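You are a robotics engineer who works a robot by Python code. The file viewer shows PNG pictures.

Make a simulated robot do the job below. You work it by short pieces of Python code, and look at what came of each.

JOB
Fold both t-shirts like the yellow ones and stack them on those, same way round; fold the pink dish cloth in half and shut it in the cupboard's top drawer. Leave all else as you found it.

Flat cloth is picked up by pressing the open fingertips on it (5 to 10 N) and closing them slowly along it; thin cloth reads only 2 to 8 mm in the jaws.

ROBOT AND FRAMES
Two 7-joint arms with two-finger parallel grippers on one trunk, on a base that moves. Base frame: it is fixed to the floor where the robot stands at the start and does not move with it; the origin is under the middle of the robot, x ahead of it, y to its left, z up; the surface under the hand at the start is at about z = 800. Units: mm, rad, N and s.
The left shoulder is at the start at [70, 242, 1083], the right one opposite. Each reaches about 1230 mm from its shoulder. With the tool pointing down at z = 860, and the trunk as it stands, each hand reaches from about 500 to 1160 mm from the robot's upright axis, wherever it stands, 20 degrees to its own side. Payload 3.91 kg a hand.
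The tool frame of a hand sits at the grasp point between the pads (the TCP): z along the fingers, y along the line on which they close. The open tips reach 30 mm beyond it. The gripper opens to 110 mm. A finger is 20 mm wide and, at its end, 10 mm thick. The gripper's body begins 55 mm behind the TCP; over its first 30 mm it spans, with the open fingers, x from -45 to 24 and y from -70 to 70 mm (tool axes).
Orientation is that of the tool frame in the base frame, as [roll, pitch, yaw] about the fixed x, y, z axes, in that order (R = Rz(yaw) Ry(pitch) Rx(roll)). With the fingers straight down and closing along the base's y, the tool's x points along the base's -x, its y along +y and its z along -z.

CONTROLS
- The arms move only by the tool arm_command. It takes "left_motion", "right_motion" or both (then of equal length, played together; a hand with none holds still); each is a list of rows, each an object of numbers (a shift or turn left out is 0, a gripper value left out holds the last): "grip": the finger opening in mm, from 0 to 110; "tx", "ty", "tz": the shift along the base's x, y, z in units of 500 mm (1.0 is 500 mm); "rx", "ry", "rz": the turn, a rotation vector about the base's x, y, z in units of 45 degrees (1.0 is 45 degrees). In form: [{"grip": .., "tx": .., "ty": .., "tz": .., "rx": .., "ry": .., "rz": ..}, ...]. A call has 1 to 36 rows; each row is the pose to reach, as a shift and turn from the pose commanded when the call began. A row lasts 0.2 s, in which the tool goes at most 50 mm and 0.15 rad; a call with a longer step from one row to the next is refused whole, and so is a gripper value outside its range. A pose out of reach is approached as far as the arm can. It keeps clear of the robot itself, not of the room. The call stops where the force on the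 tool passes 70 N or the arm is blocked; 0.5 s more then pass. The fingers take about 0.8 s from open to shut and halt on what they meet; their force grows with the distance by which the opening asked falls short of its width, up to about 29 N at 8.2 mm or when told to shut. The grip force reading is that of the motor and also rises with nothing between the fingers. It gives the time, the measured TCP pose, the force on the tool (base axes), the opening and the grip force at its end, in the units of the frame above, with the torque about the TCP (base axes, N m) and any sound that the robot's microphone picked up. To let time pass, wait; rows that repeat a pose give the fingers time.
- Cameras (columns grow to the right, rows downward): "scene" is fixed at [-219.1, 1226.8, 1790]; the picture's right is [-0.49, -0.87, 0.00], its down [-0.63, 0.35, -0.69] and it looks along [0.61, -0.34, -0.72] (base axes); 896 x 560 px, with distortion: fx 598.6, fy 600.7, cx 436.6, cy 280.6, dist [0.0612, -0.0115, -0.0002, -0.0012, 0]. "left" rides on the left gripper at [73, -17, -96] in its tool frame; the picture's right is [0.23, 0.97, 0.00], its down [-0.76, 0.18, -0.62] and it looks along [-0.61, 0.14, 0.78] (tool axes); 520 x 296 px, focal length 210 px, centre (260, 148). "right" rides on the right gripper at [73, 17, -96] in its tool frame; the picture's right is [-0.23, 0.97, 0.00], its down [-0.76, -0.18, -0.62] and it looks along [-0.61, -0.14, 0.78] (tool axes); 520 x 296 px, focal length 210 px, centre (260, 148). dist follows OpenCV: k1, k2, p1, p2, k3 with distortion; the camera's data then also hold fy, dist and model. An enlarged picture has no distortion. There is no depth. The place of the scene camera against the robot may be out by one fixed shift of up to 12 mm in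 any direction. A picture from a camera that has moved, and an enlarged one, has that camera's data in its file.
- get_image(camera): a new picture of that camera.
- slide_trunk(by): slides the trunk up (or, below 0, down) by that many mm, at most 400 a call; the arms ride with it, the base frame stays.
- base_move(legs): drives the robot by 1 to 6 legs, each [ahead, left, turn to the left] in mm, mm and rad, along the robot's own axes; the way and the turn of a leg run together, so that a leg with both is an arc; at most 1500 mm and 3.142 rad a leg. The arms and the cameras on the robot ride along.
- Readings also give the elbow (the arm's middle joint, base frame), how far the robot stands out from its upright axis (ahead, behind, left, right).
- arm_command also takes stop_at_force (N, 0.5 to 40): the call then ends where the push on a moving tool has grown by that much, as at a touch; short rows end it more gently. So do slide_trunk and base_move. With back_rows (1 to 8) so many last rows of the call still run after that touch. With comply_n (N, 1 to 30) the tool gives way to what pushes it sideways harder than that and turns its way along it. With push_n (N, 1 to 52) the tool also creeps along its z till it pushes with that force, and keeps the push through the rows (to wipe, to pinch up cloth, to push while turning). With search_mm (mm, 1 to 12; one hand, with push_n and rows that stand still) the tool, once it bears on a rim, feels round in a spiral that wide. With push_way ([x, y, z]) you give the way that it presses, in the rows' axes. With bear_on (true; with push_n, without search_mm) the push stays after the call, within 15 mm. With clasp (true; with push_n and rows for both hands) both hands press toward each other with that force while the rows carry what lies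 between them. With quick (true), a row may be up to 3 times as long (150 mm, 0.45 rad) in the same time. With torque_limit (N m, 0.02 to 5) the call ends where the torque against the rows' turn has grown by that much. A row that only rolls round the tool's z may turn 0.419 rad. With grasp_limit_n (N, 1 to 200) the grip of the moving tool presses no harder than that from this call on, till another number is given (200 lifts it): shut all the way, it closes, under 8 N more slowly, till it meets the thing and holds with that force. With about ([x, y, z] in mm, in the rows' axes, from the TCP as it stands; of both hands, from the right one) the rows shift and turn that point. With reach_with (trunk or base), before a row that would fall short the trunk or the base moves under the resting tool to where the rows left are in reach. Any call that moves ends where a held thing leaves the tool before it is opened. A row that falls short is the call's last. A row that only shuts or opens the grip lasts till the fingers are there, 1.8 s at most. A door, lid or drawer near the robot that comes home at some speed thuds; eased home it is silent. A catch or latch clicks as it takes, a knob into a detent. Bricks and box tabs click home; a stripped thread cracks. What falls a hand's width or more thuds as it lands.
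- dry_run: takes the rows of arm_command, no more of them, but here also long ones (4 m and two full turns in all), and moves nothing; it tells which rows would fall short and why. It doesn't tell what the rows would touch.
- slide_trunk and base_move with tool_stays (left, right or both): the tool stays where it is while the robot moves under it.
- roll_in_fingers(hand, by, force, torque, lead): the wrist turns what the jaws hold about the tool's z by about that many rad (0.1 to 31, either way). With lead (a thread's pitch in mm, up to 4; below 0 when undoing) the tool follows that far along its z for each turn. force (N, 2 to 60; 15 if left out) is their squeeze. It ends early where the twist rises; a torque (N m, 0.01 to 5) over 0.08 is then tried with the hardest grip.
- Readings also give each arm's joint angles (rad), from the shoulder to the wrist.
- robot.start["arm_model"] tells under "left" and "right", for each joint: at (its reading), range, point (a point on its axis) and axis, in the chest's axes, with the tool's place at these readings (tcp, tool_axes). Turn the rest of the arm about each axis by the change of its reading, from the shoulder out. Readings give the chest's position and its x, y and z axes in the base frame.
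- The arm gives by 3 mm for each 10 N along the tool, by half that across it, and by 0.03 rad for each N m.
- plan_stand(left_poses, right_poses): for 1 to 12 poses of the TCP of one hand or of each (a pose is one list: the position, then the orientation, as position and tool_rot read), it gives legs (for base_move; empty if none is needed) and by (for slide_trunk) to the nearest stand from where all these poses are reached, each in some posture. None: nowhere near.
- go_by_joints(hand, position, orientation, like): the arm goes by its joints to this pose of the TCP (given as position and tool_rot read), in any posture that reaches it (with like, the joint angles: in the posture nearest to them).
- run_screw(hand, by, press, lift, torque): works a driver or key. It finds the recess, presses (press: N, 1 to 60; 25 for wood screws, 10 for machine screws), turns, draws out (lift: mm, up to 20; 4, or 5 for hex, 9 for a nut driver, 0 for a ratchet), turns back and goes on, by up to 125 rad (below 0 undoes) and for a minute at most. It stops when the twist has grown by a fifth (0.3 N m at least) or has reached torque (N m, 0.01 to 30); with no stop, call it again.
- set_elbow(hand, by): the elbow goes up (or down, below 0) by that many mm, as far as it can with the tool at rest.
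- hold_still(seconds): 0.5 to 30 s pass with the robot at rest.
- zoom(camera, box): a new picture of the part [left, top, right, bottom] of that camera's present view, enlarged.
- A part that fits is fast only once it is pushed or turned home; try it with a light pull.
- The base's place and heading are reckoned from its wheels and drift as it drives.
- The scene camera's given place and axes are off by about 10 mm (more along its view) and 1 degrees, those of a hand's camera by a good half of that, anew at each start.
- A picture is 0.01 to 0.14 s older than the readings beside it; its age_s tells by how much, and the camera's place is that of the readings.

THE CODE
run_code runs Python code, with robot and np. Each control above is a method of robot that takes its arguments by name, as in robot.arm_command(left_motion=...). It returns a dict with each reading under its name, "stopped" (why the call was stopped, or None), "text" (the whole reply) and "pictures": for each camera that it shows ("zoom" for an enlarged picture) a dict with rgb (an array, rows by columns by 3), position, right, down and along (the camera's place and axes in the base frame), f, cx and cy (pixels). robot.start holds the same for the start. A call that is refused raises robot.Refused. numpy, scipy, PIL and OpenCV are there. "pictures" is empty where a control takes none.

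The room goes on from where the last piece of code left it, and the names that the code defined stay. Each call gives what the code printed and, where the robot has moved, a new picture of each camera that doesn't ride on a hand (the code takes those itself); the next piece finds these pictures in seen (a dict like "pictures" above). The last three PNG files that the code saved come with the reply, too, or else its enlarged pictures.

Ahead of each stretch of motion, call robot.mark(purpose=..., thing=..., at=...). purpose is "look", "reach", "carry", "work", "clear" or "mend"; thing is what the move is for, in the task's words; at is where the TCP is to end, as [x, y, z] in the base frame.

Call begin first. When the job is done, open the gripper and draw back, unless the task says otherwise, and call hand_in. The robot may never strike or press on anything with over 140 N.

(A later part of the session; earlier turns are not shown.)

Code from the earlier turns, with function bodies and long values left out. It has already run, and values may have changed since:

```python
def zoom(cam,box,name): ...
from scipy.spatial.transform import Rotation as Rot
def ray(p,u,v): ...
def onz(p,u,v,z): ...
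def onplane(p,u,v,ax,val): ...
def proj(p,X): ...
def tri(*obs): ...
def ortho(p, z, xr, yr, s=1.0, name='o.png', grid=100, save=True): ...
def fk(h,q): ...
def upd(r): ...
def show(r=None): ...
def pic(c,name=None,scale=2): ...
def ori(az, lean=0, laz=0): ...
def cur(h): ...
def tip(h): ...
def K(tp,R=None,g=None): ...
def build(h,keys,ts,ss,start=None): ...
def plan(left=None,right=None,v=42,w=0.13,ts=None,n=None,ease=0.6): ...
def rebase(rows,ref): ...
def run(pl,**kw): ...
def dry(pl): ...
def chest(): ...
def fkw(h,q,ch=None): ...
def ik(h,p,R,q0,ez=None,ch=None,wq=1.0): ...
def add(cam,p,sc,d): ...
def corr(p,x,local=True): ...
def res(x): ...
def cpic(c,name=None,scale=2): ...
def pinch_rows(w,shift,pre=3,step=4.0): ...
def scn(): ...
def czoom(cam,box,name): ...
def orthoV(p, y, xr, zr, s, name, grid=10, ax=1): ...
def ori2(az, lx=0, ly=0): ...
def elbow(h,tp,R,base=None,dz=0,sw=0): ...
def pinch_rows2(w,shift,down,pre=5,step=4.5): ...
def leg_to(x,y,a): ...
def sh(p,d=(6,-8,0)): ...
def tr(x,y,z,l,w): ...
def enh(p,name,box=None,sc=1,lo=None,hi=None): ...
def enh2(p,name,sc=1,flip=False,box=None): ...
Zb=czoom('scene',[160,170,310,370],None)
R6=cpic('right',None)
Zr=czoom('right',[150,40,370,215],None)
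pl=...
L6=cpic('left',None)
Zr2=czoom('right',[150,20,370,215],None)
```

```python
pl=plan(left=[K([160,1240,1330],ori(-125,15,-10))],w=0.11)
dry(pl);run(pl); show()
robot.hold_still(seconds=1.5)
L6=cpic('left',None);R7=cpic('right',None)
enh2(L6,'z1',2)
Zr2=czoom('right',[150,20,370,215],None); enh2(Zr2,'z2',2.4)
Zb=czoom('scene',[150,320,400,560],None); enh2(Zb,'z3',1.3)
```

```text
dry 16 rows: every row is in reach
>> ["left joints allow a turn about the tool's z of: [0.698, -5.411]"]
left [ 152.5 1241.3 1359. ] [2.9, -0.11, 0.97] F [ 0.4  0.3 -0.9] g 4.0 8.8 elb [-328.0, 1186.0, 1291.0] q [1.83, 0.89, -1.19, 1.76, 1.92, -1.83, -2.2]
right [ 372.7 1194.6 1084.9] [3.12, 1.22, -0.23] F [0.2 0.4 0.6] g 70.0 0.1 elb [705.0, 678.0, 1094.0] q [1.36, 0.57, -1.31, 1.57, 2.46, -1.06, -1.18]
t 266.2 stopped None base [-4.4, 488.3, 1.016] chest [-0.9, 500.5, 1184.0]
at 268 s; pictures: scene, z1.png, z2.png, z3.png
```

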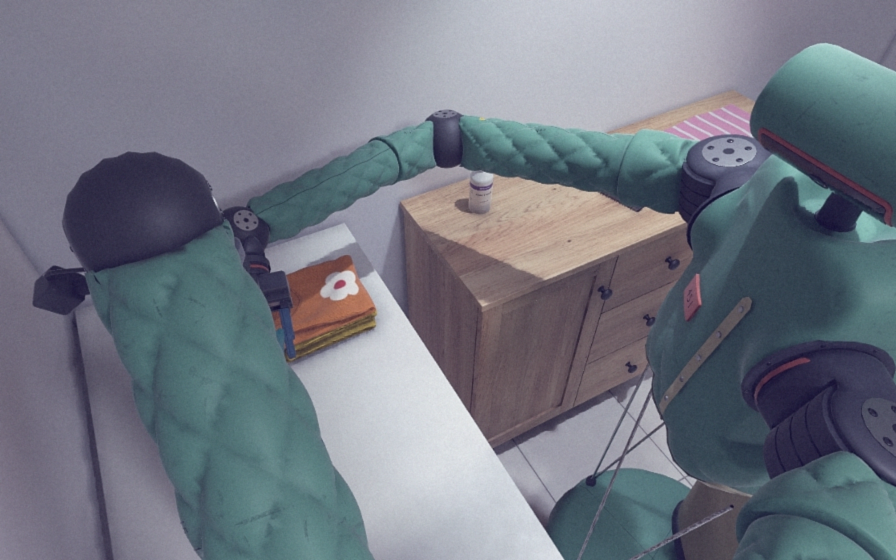

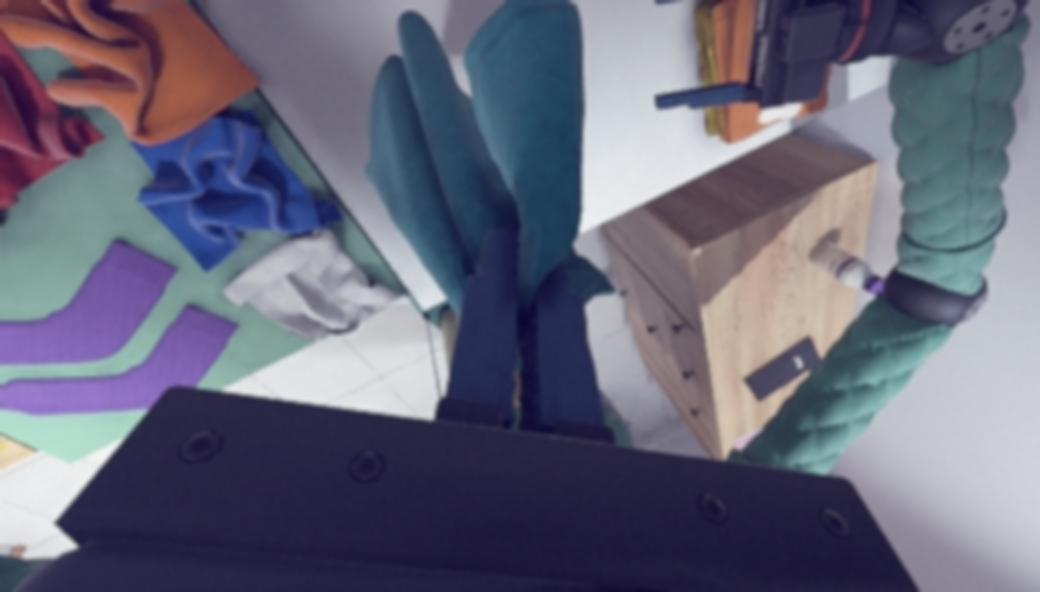

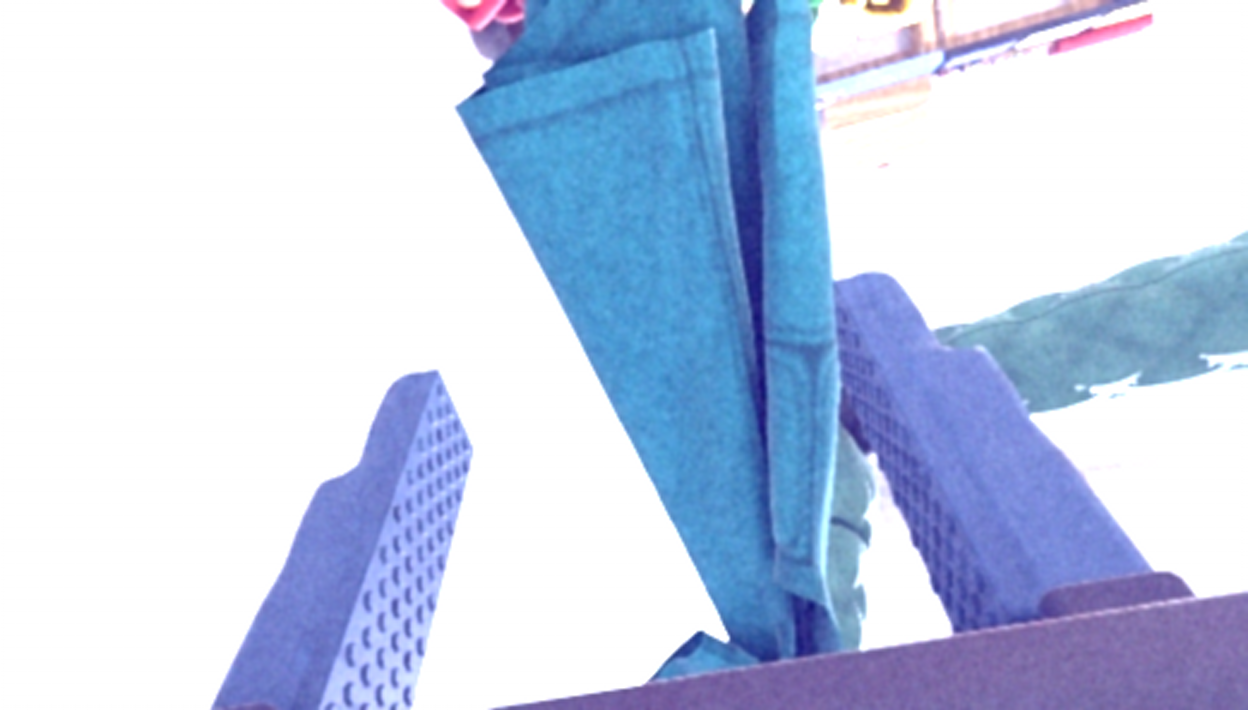

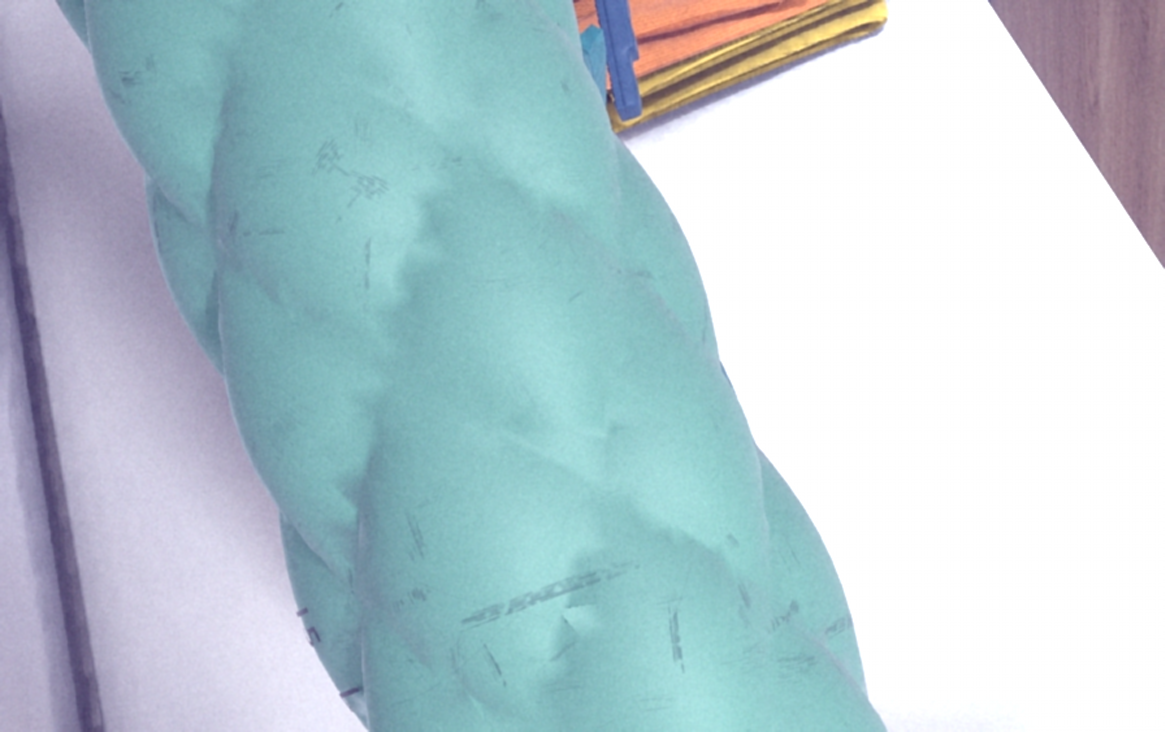

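```python
o,d=ray(Zr2,800/2.4,345/2.4);print([o+d*t for t in(200,250,300,350)])
run(plan(right=[K([295,1175,1090],ori(170,72,170),50)],v=30)); show()
Zr3=czoom('right',[150,20,370,215],None); enh2(Zr3,'z2',2.4)
```

```text
[array([ 284.2, 1178. , 1088.2]), array([ 235.4, 1182.8, 1097.9]), array([ 186.6, 1187.5, 1107.7]), array([ 137.8, 1192.3, 1117.4])]
>> ["right joints allow a turn about the tool's z of: [4.363, -2.094]"]
left [ 152.2 1241.1 1359.2] [2.9, -0.11, 0.97] F [ 0.3  0.4 -0.7] g 4.0 8.8 elb [-327.0, 1186.0, 1291.0] q [1.83, 0.89, -1.19, 1.76, 1.92, -1.84, -2.2]
right [ 322.7 1169.5 1099.9] [-3.13, 1.26, -0.17] F [0.1 0.5 0.5] g 50.0 0.0 elb [705.0, 678.0, 1091.0] q [1.35, 0.57, -1.3, 1.67, 2.46, -0.99, -1.15]
t 268.9 stopped None base [-4.4, 488.3, 1.016] chest [-1.6, 500.2, 1183.2]
at 269 s; pictures: scene, z2.png
```

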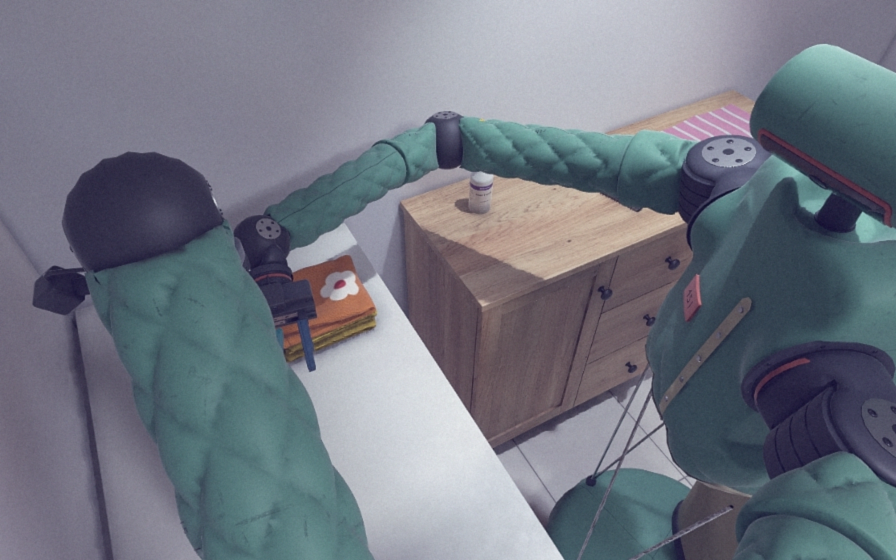

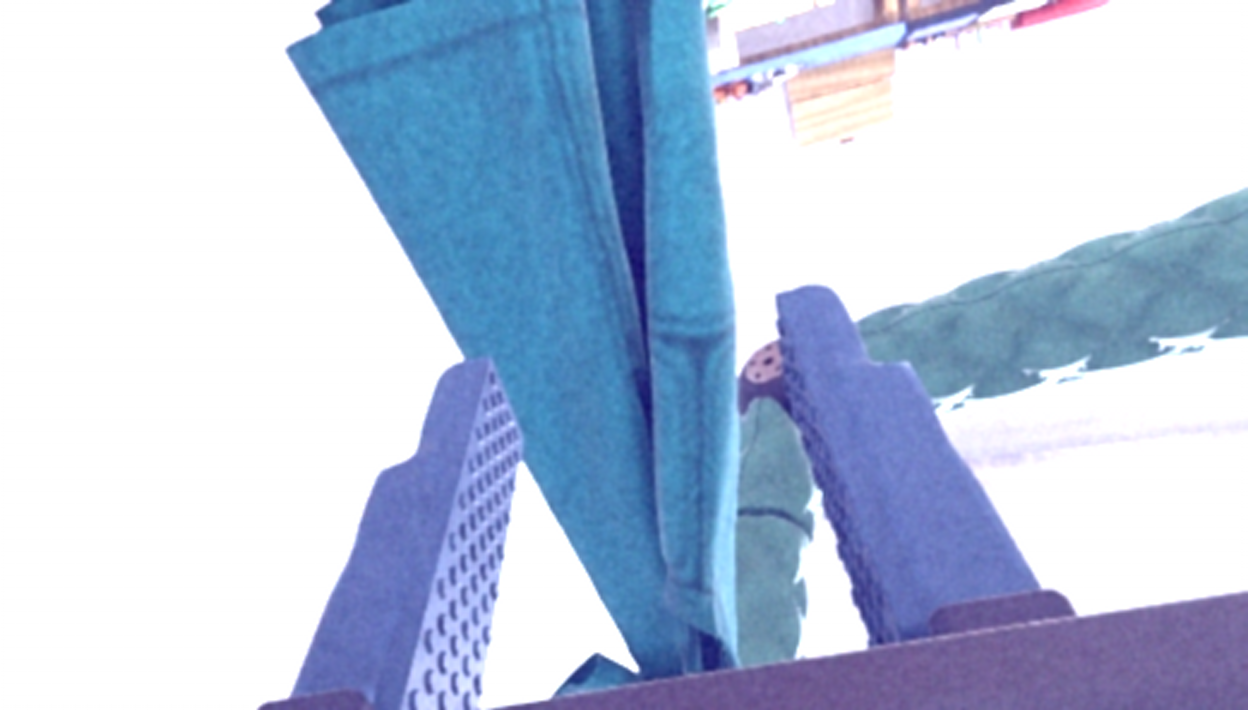

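```python
print('seam',tri((Zr2,812/2.4,345/2.4),(Zr3,706/2.4,335/2.4)))
print('collar',tri((Zr2,810/2.4,562/2.4),(Zr3,704/2.4,578/2.4)))
print('hem corner',tri((Zr2,457/2.4,106/2.4),(Zr3,287/2.4,50/2.4)))
print('side seam/hem',tri((Zr2,685/2.4,78/2.4),(Zr3,545/2.4,12/2.4)))
```

```text
seam (array([ 177.2, 1184. , 1110.5]), [0.2, 0.2])
collar (array([ 199. , 1196.1, 1191.5]), [0.9, 0.9])
hem corner (array([ 173.9, 1305.8,  992.2]), [0.4, 0.4])
side seam/hem (array([ 182.3, 1212.5, 1007. ]), [0.2, 0.2])
at 269 s; pictures: none, as the robot has not moved
```

```python
run(plan(right=[K([215,1177,1112],ori(172,76,172),38),K([158,1184,1106],ori(172,76,172))],v=22)); show()
Zr3=czoom('right',[150,20,370,215],None); enh2(Zr3,'z1',2)
```

```text
>> ["right joints allow a turn about the tool's z of: [4.363, -2.269]"]
left [ 152.4 1242.  1359.2] [2.9, -0.11, 0.97] F [ 0.2  0.5 -0.6] g 4.0 9.0 elb [-326.0, 1186.0, 1291.0] q [1.83, 0.89, -1.19, 1.76, 1.92, -1.84, -2.2]
right [ 186.8 1180.  1113.2] [3.14, 1.32, -0.14] F [0.3 0.3 0.7] g 37.9 0.0 elb [658.0, 746.0, 1084.0] q [1.35, 0.42, -1.33, 1.72, 2.44, -0.84, -1.08]
t 271.4 stopped None base [-4.4, 488.3, 1.016] chest [-2.1, 501.1, 1183.9]
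at 272 s; pictures: scene, z1.png
```

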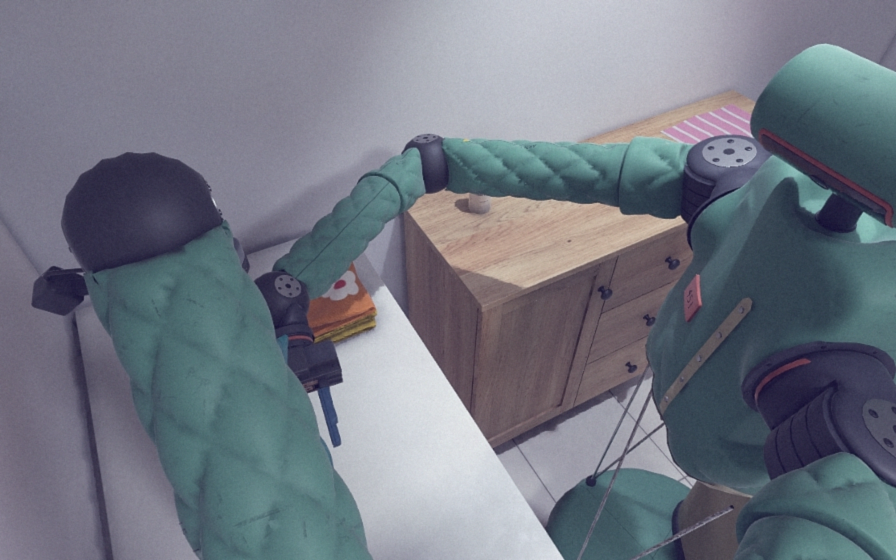

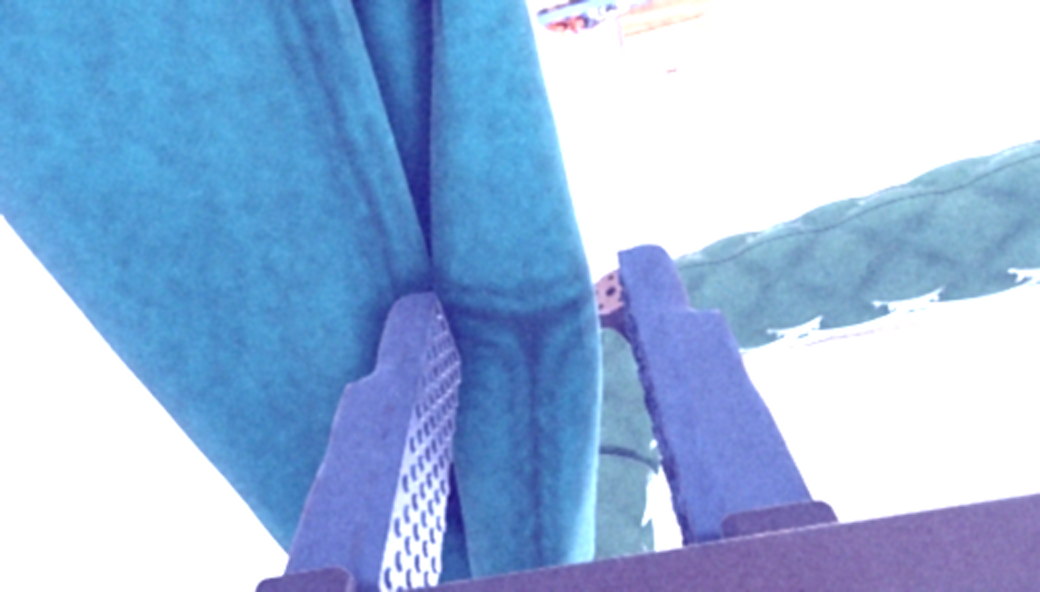

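```python
run(plan(right=[K([150,1184,1104]),K([149,1187,1104],None,0),K([149,1187,1104],None,0)],ts=[0,2,8,10],n=10,ease=0)); show()
Zr3=czoom('right',[150,20,370,215],None); enh2(Zr3,'z1',2)
```

```text
>> ["right joints allow a turn about the tool's z of: [4.363, -2.269]"]
left [ 152.3 1241.9 1358.9] [2.9, -0.11, 0.97] F [-0.1  0.6 -1. ] g 4.0 9.1 elb [-327.0, 1186.0, 1291.0] q [1.83, 0.89, -1.19, 1.76, 1.92, -1.83, -2.2]
right [ 178.4 1183.1 1110.8] [-3.14, 1.32, -0.13] F [0.2 0.3 0.5] g 2.4 29.1 elb [653.0, 752.0, 1082.0] q [1.35, 0.4, -1.33, 1.72, 2.43, -0.83, -1.08]
t 276.2 stopped None base [-4.4, 488.3, 1.016] chest [-2.0, 501.0, 1183.9]
at 277 s; pictures: scene, z1.png
```

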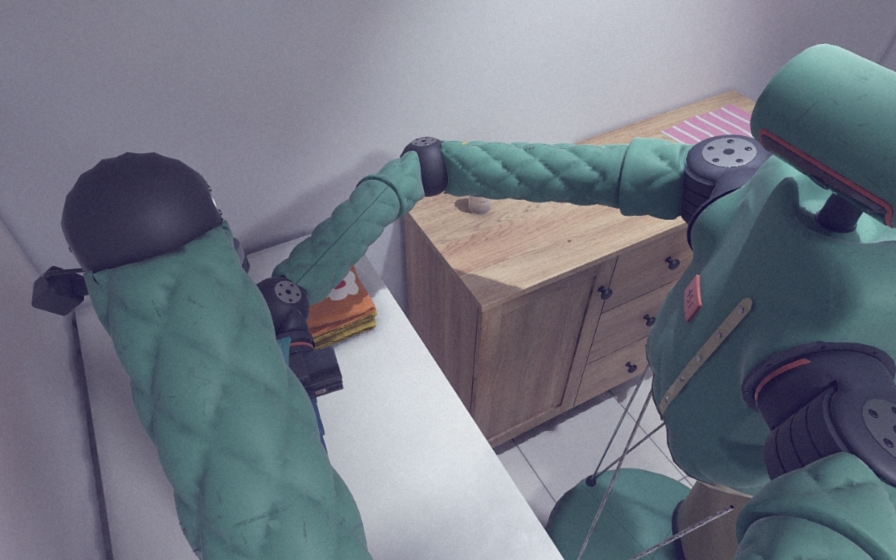

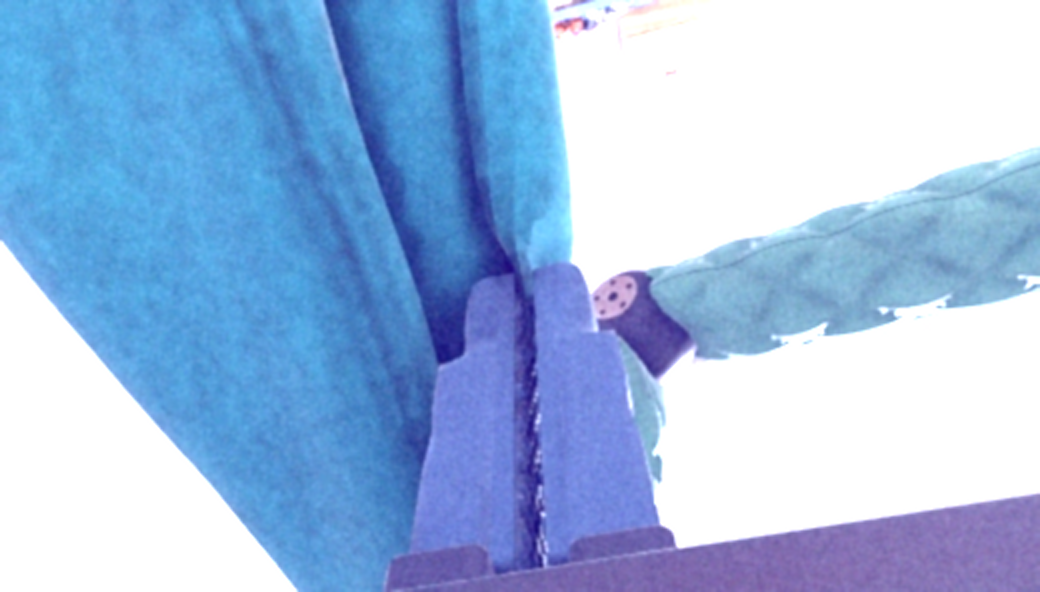

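```python
robot.mark(purpose='work',thing='teal t-shirt, hold by both shoulders',at=[400,1020,1290])
pl=plan(left=[K([160,1190,1315],ori(-85,15,-5)),K([165,1100,1280],ori(-45,20,0)),K([170,1030,1260],ori(-10,22,0))],
        right=[K([260,1165,1140],ori(174,60,174)),K([370,1095,1205],ori(177,40,177)),K([400,1030,1260],ori(180,22,180))],v=30,w=0.14)
dry(pl);run(pl); show()
robot.hold_still(seconds=1.0); 
L6=cpic('left',None);R7=cpic('right',None)
enh2(L6,'z1',2);enh2(R7,'z2',2)
```

```text
dry 20 rows: every row is in reach
>> ["left joints allow a turn about the tool's z of: [3.316, -2.967]", "right joints allow a turn about the tool's z of: [4.363, -2.269]"]
left [ 159.5 1029.9 1287.7] [3.08, 0.38, 2.96] F [ 0.4  0.4 -0.6] g 4.1 9.2 elb [-373.0, 1163.0, 1320.0] q [1.96, 0.97, -1.34, 2.26, 1.96, -1.48, 0.18]
right [ 411.5 1030.4 1287.5] [-3.14, 0.39, 0.0] F [0.2 0.2 0.2] g 2.4 29.1 elb [724.0, 602.0, 1338.0] q [1.92, 0.69, -1.48, 1.8, 2.22, -1.58, -0.93]
t 281.4 stopped None base [-4.4, 488.3, 1.016] chest [-1.3, 498.6, 1183.7]
at 284 s; pictures: scene, z1.png, z2.png
```

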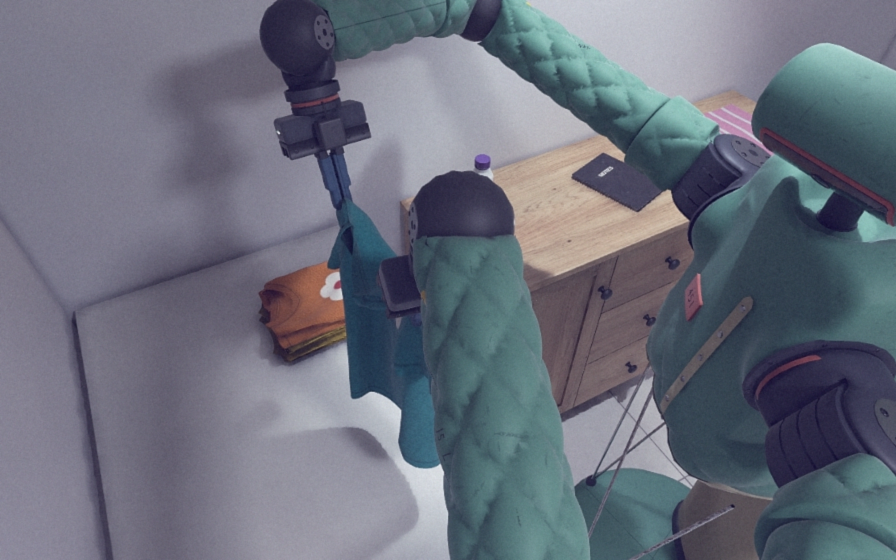

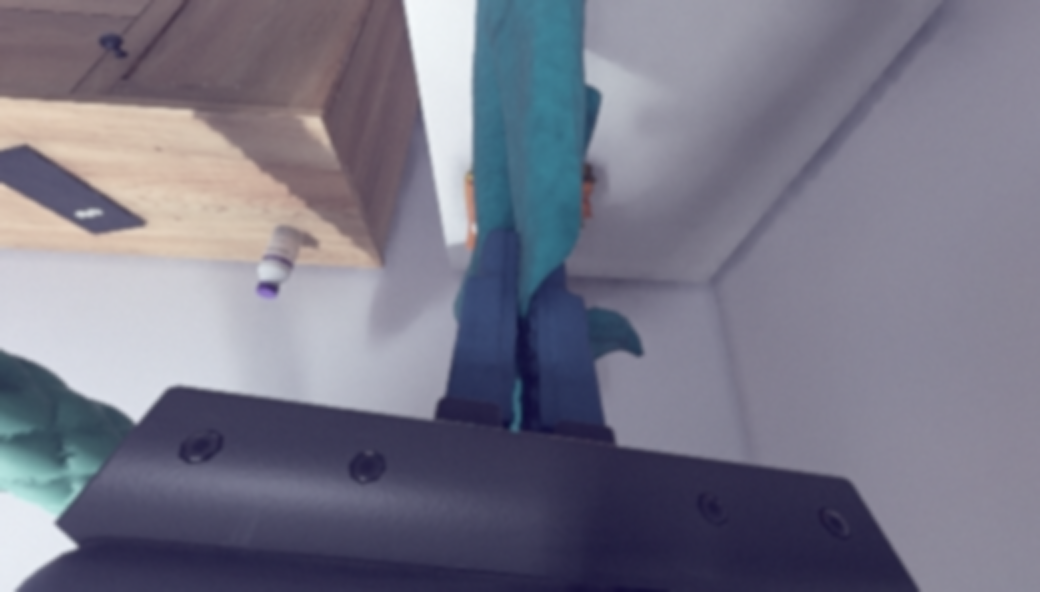

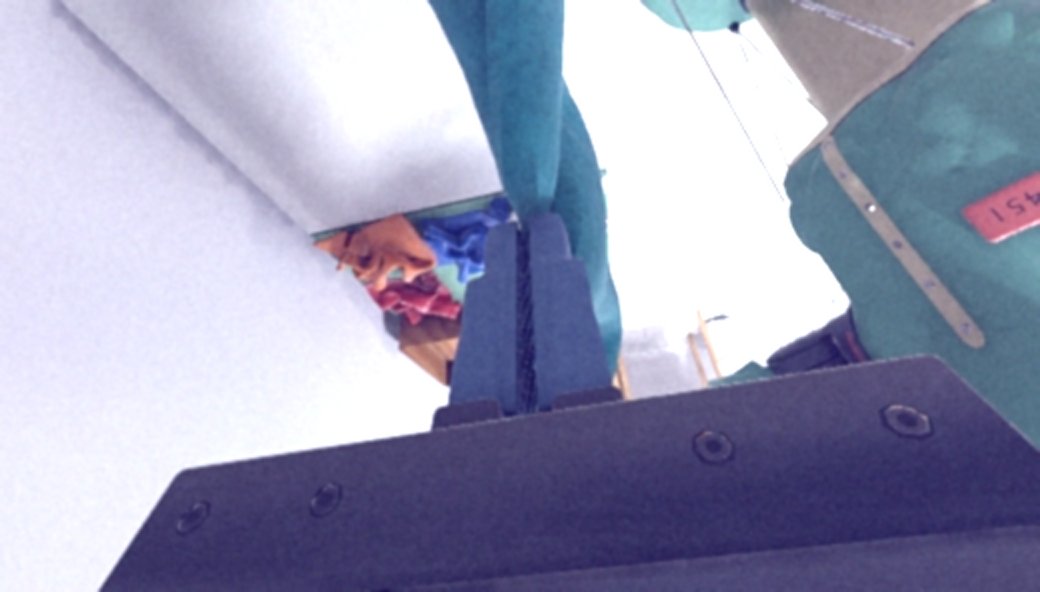

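```python
robot.mark(purpose='work',thing='teal t-shirt, lay it flat face down',at=[420,1330,850])
pl=plan(left=[K([160,890,1235],ori2(0,22,0))],right=[K([412,890,1235],ori2(180,-22,0))],v=25)
dry(pl);run(pl); robot.hold_still(seconds=0.5); r=upd(robot.hold_still(seconds=0.5)); show()
Zb=czoom('scene',[330,130,620,520],None); enh2(Zb,'z3',1.5)
```

```text
dry 8 rows: every row is in reach
>> ["left joints allow a turn about the tool's z of: [3.84, -2.443]", "right joints allow a turn about the tool's z of: [4.363, -2.269]"]
left [ 148.2  889.3 1263.6] [-3.14, 0.38, 3.14] F [ 0.6  0.8 -0.7] g 4.1 9.4 elb [-335.0, 1162.0, 1367.0] q [2.06, 0.88, -1.34, 2.48, 2.0, -1.38, 0.67]
right [ 422.5  889.5 1263.7] [3.14, 0.38, -0.0] F [0.2 0.  0.2] g 2.4 28.8 elb [760.0, 481.0, 1313.9] q [1.93, 0.93, -1.45, 2.1, 2.26, -1.56, -0.87]
t 288.1 stopped None base [-4.4, 488.3, 1.016] chest [-0.9, 496.7, 1184.3]
at 288 s; pictures: scene, z3.png
```

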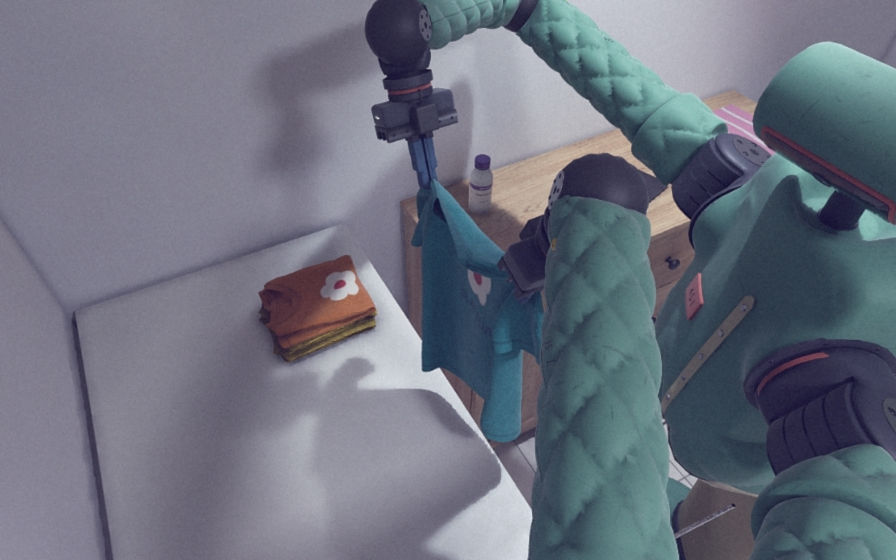

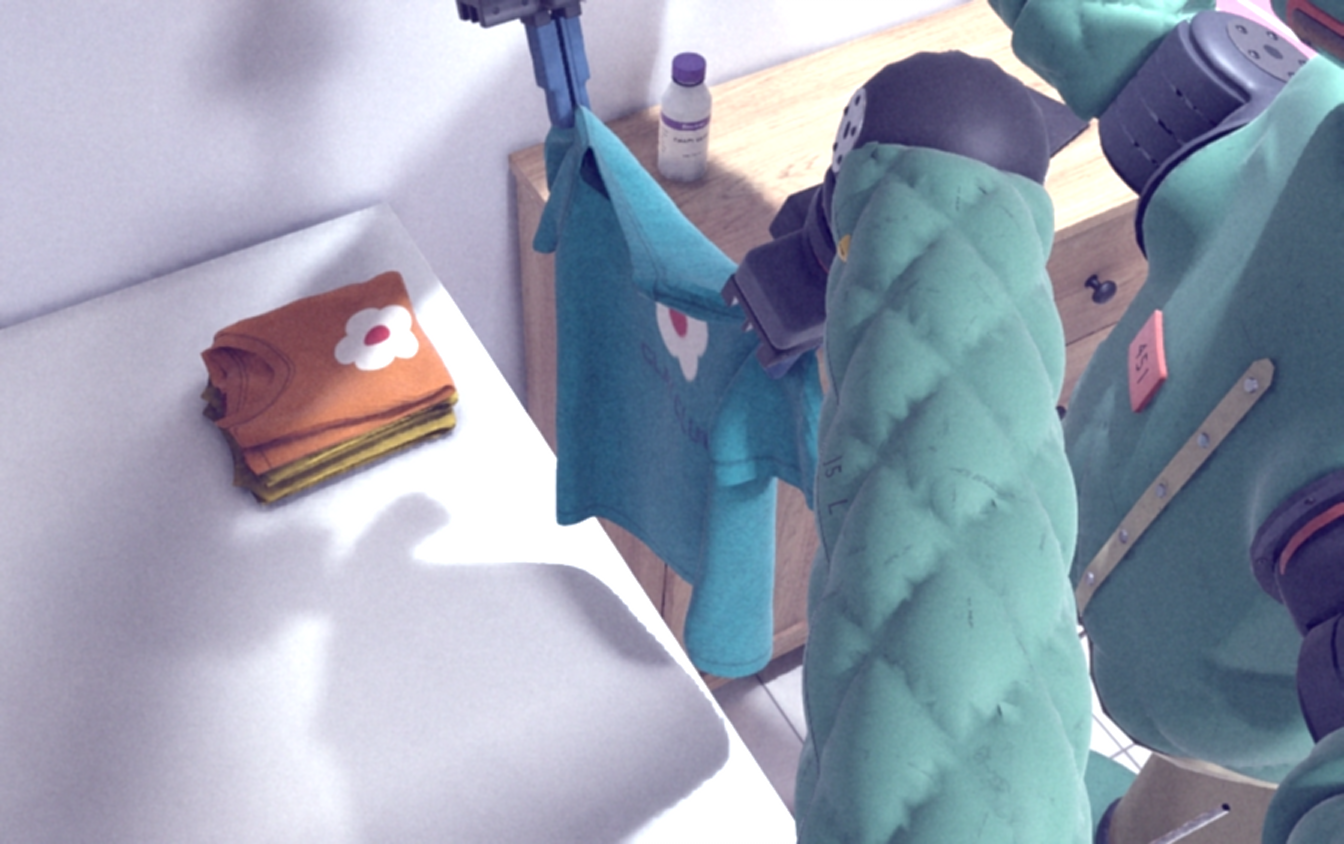

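```python
Zbs=sh(Zb)
print([onplane(Zbs,u/1.5,v/1.5,1,y) for u,v,y in[(570,522,910),(730,675,910),(680,575,890)]])
path=[(935,1165,-3),(1010,1095,-8),(1110,1005,-15),(1210,915,-22),(1285,850,-27),(1318,822,-28)]
pl=plan(left=[K([158-min(i,2)*2,y,z],ori2(0,20,l)) for i,(y,z,l) in enumerate(path)],right=[K([414+min(i,2)*2,y,z],ori2(180,-18,l)) for i,(y,z,l) in enumerate(path)],v=30)
dry(pl)
```

```text
[array([384.6, 910. , 817.6]), array([134.1, 910. , 934.7]), array([235.2, 890. , 915.1])]
dry 27 rows: every row is in reach
at 288 s; pictures: scene
```

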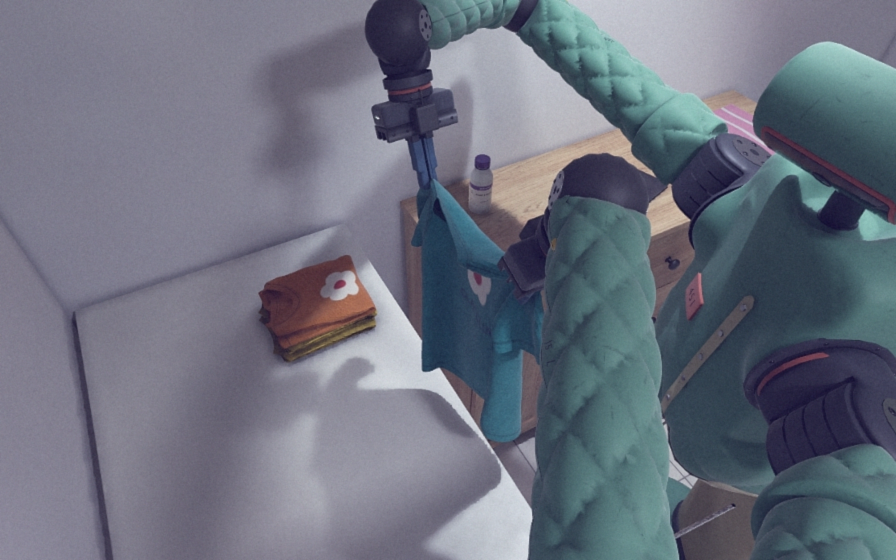

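```python
path=[(915,1160,-14),(960,1095,-16),(1065,1000,-18),(1180,910,-23),(1275,848,-27),(1318,822,-28)]
pl=plan(left=[K([166-min(i,2)*3,y,z],ori2(0,14 if i<2 else 20,l)) for i,(y,z,l) in enumerate(path)],right=[K([422+min(i,2)*1,y,z],ori2(180,-14,l)) for i,(y,z,l) in enumerate(path)],v=30)
r=dry(pl)
if 'every row' in r['text']:
    run(pl); show()
    L6=cpic('left',None);R7=cpic('right',None)
    enh2(L6,'z1',2);enh2(R7,'z2',2)
```

```text
dry 27 rows: every row is in reach
>> ["left joints allow a turn about the tool's z of: [2.618, -3.84]", "right joints allow a turn about the tool's z of: [4.712, -1.396]"]
left [ 149.9 1331.   846.1] [-2.63, 0.31, -2.97] F [ 0.8  0.1 -0.2] g 4.1 9.0 elb [-357.0, 1183.0, 1117.0] q [1.38, 0.96, -1.61, 1.57, 2.05, -1.24, -0.46]
right [ 430.1 1333.1  847.4] [2.64, 0.21, -0.11] F [ 0.3 -0.1  0.3] g 2.4 28.6 elb [445.0, 916.0, 1116.0] q [1.46, -0.09, -1.78, 0.48, 1.95, -1.84, -1.48]
t 294.8 stopped None base [-4.4, 488.3, 1.016] chest [-3.1, 503.3, 1184.0]
at 295 s; pictures: scene, z1.png, z2.png
```

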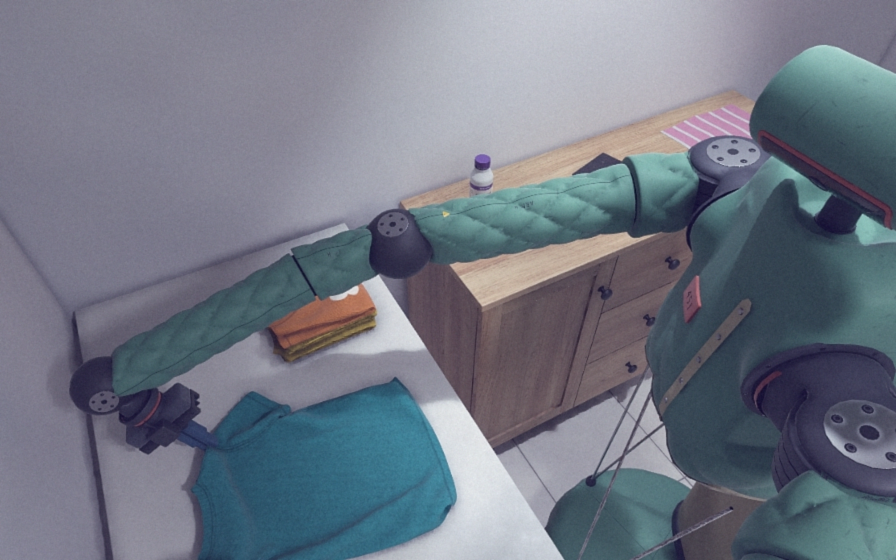

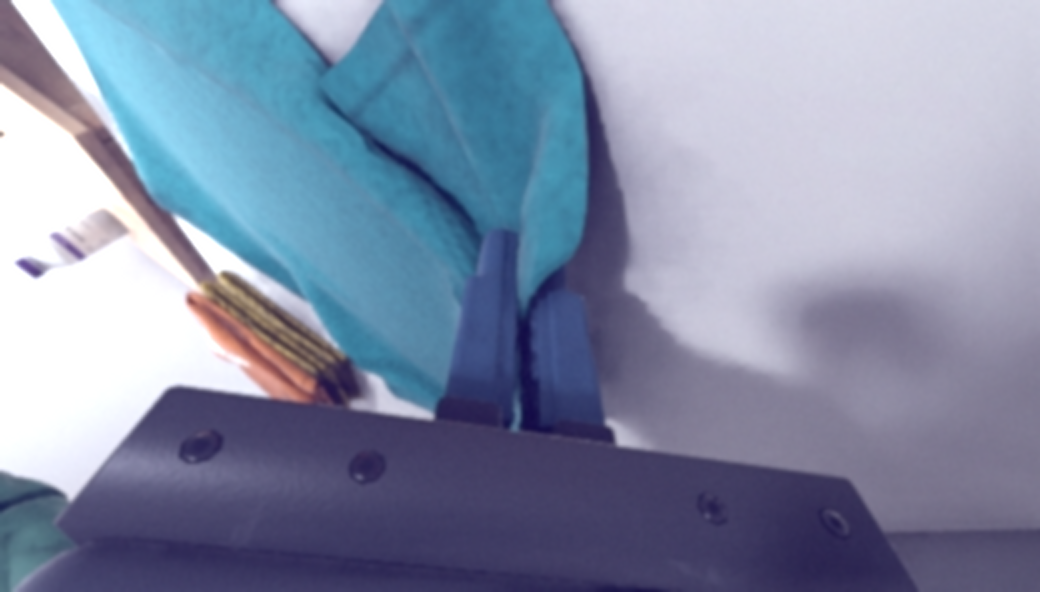

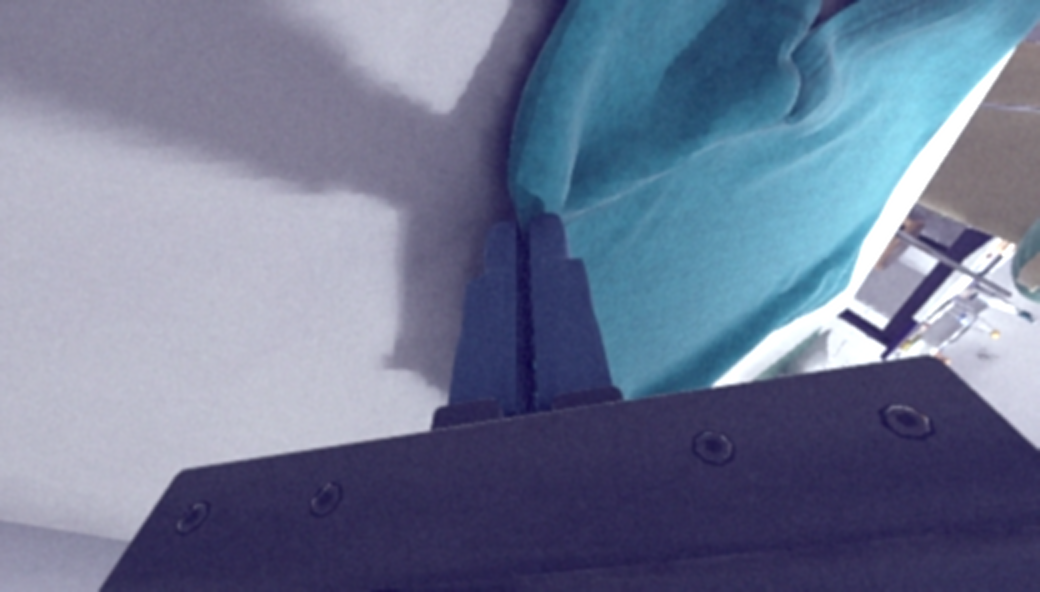

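```python
robot.mark(purpose='clear',thing='teal t-shirt',at=[440,1200,1030])
pl=plan(left=[K([160,1320,822],None,30),K([158,1335,850],ori2(0,18,-22)),K([150,1290,940],ori2(30,10,-5)),K([130,1130,1030],ori(75))],
        right=[K([424,1320,822],None,30),K([426,1333,850],ori2(180,-12,-22)),K([440,1290,940],ori2(150,-6,-5)),K([480,1170,1030],ori(100))],v=38,ts=[0,3,5,10,18])
dry(pl);run(pl);show()
L6=cpic('left',None);R7=cpic('right',None)
Zs=czoom('scene',[150,350,500,560],None); enh2(Zs,'z3',1.5)
enh2(L6,'z1',2);enh2(R7,'z2',2)
```

```text
dry 26 rows: every row is in reach
>> ["left joints allow a turn about the tool's z of: [4.363, -1.571]", "right joints allow a turn about the tool's z of: [2.967, -3.316]"]
left [ 129.9 1130.8 1060.1] [-3.14, 0.0, -1.84] F [ 0.2  0.7 -0.1] g 30.3 0.0 elb [-374.0, 1175.0, 1262.0] q [1.83, 0.99, -1.71, 2.2, 1.72, -1.54, 1.49]
right [ 481.  1168.6 1060.4] [3.14, -0.0, -1.39] F [0.4 0.3 0.3] g 30.4 0.0 elb [673.9, 704.0, 1336.0] q [1.9, 0.48, -1.91, 1.6, 1.86, -1.39, 0.3]
t 304.2 stopped None base [-4.4, 488.3, 1.016] chest [-1.5, 500.0, 1184.1]
at 304 s; pictures: scene, z3.png, z1.png, z2.png
```

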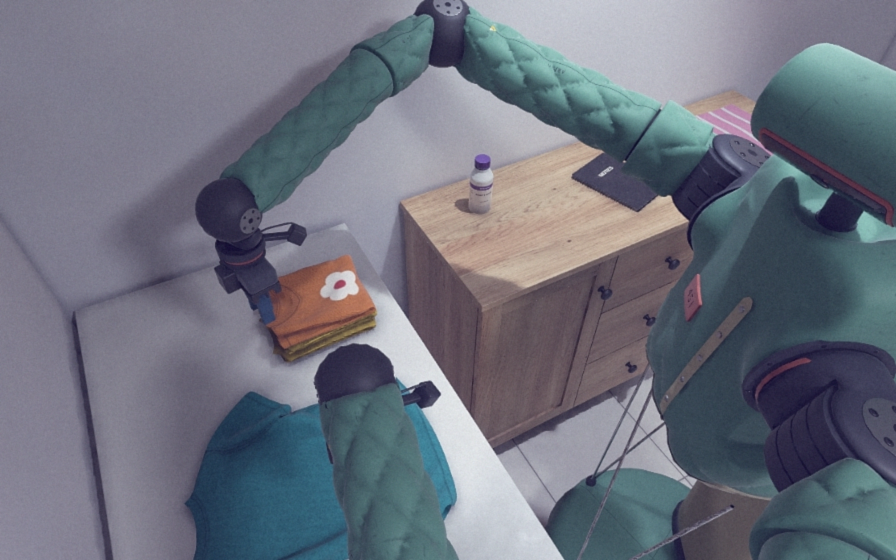

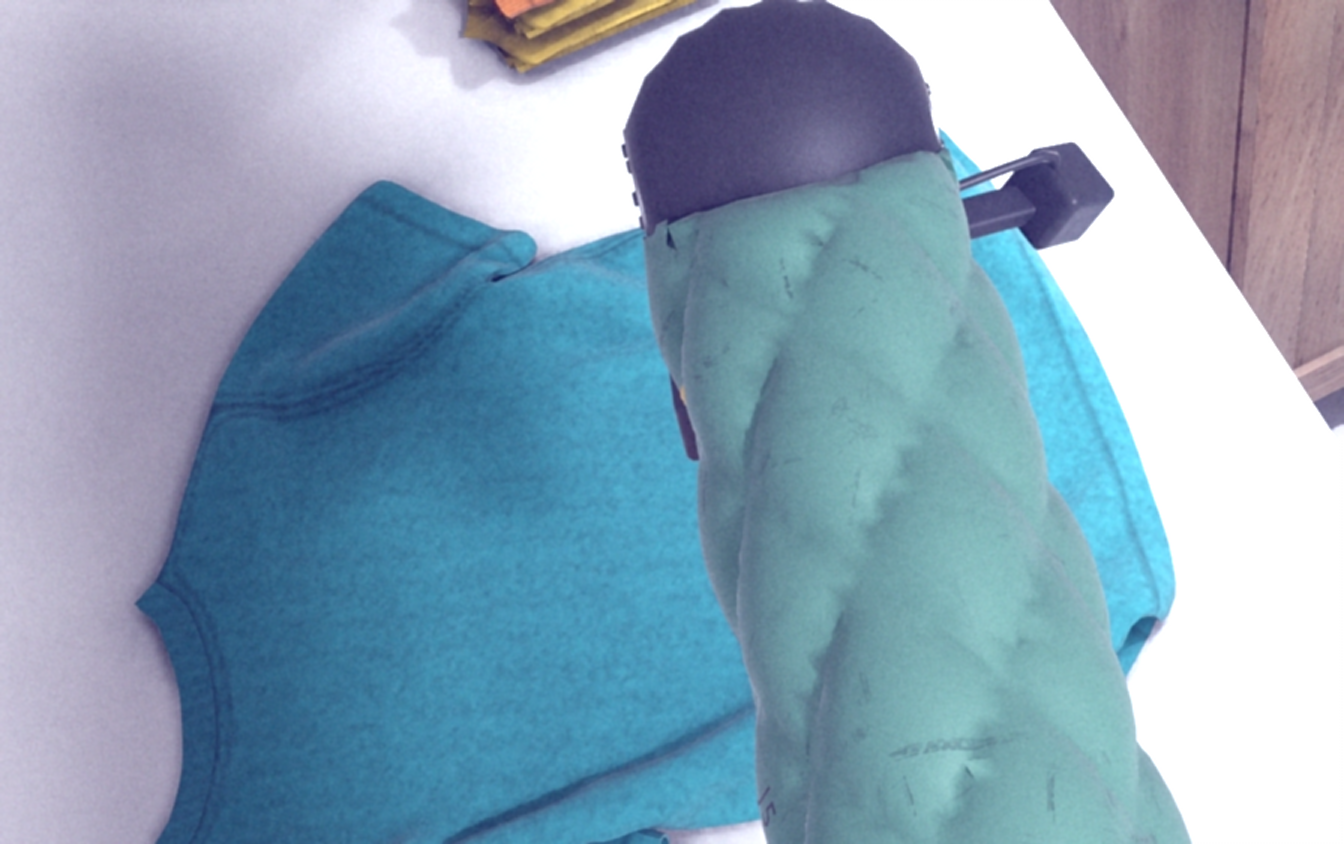

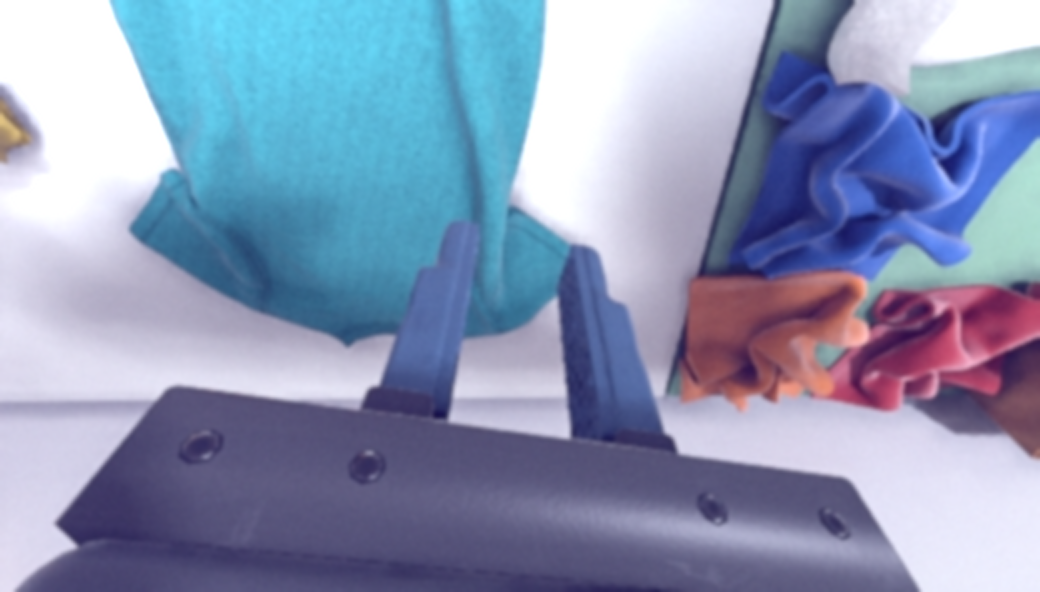

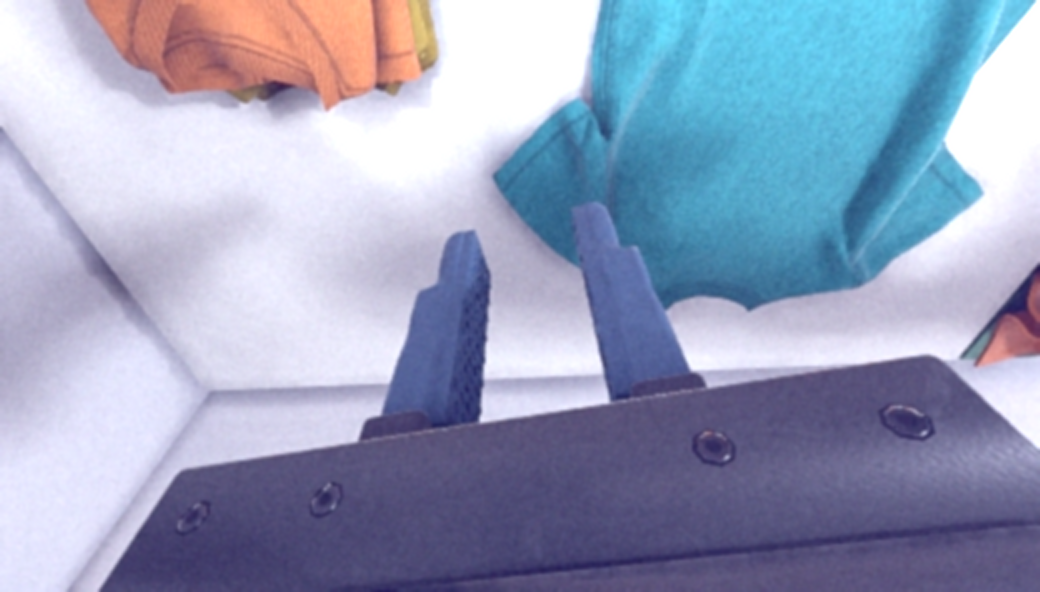

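```python
Sx=sh(scn())
def orthoE(p,z,xr,yr,s,name,grid=50):
    q=dict(p);f=p['rgb'].astype('f4');m=(f[...,1]-f[...,0]>15)&(np.abs(f[...,2]-f[...,1])<30)
    hi=np.percentile(f[...,1][m],97) if m.sum()>50 else 200
    q['rgb']=(np.clip((f-12)/(hi*1.3-12),0,1)*255).astype('u1')
    ortho(q,z,xr,yr,s,name+'.png',grid=grid)
orthoE(L6,806,(20,560),(900,1420),1.7,'o1');orthoE(R7,806,(20,560),(900,1420),1.7,'o2');orthoE(sh(Zs),806,(20,560),(900,1420),1.7,'o3')
print([onz(Sx,u,v,806) for u,v in[(397,378),(440,527)]],onz(Sx,456,497,830))
```

```text
[array([404.3, 969.2, 806. ]), array([ 109. , 1032.6,  806. ])] [130.4 991.3 830. ]
at 304 s; pictures: o1.png, o2.png, o3.png
```

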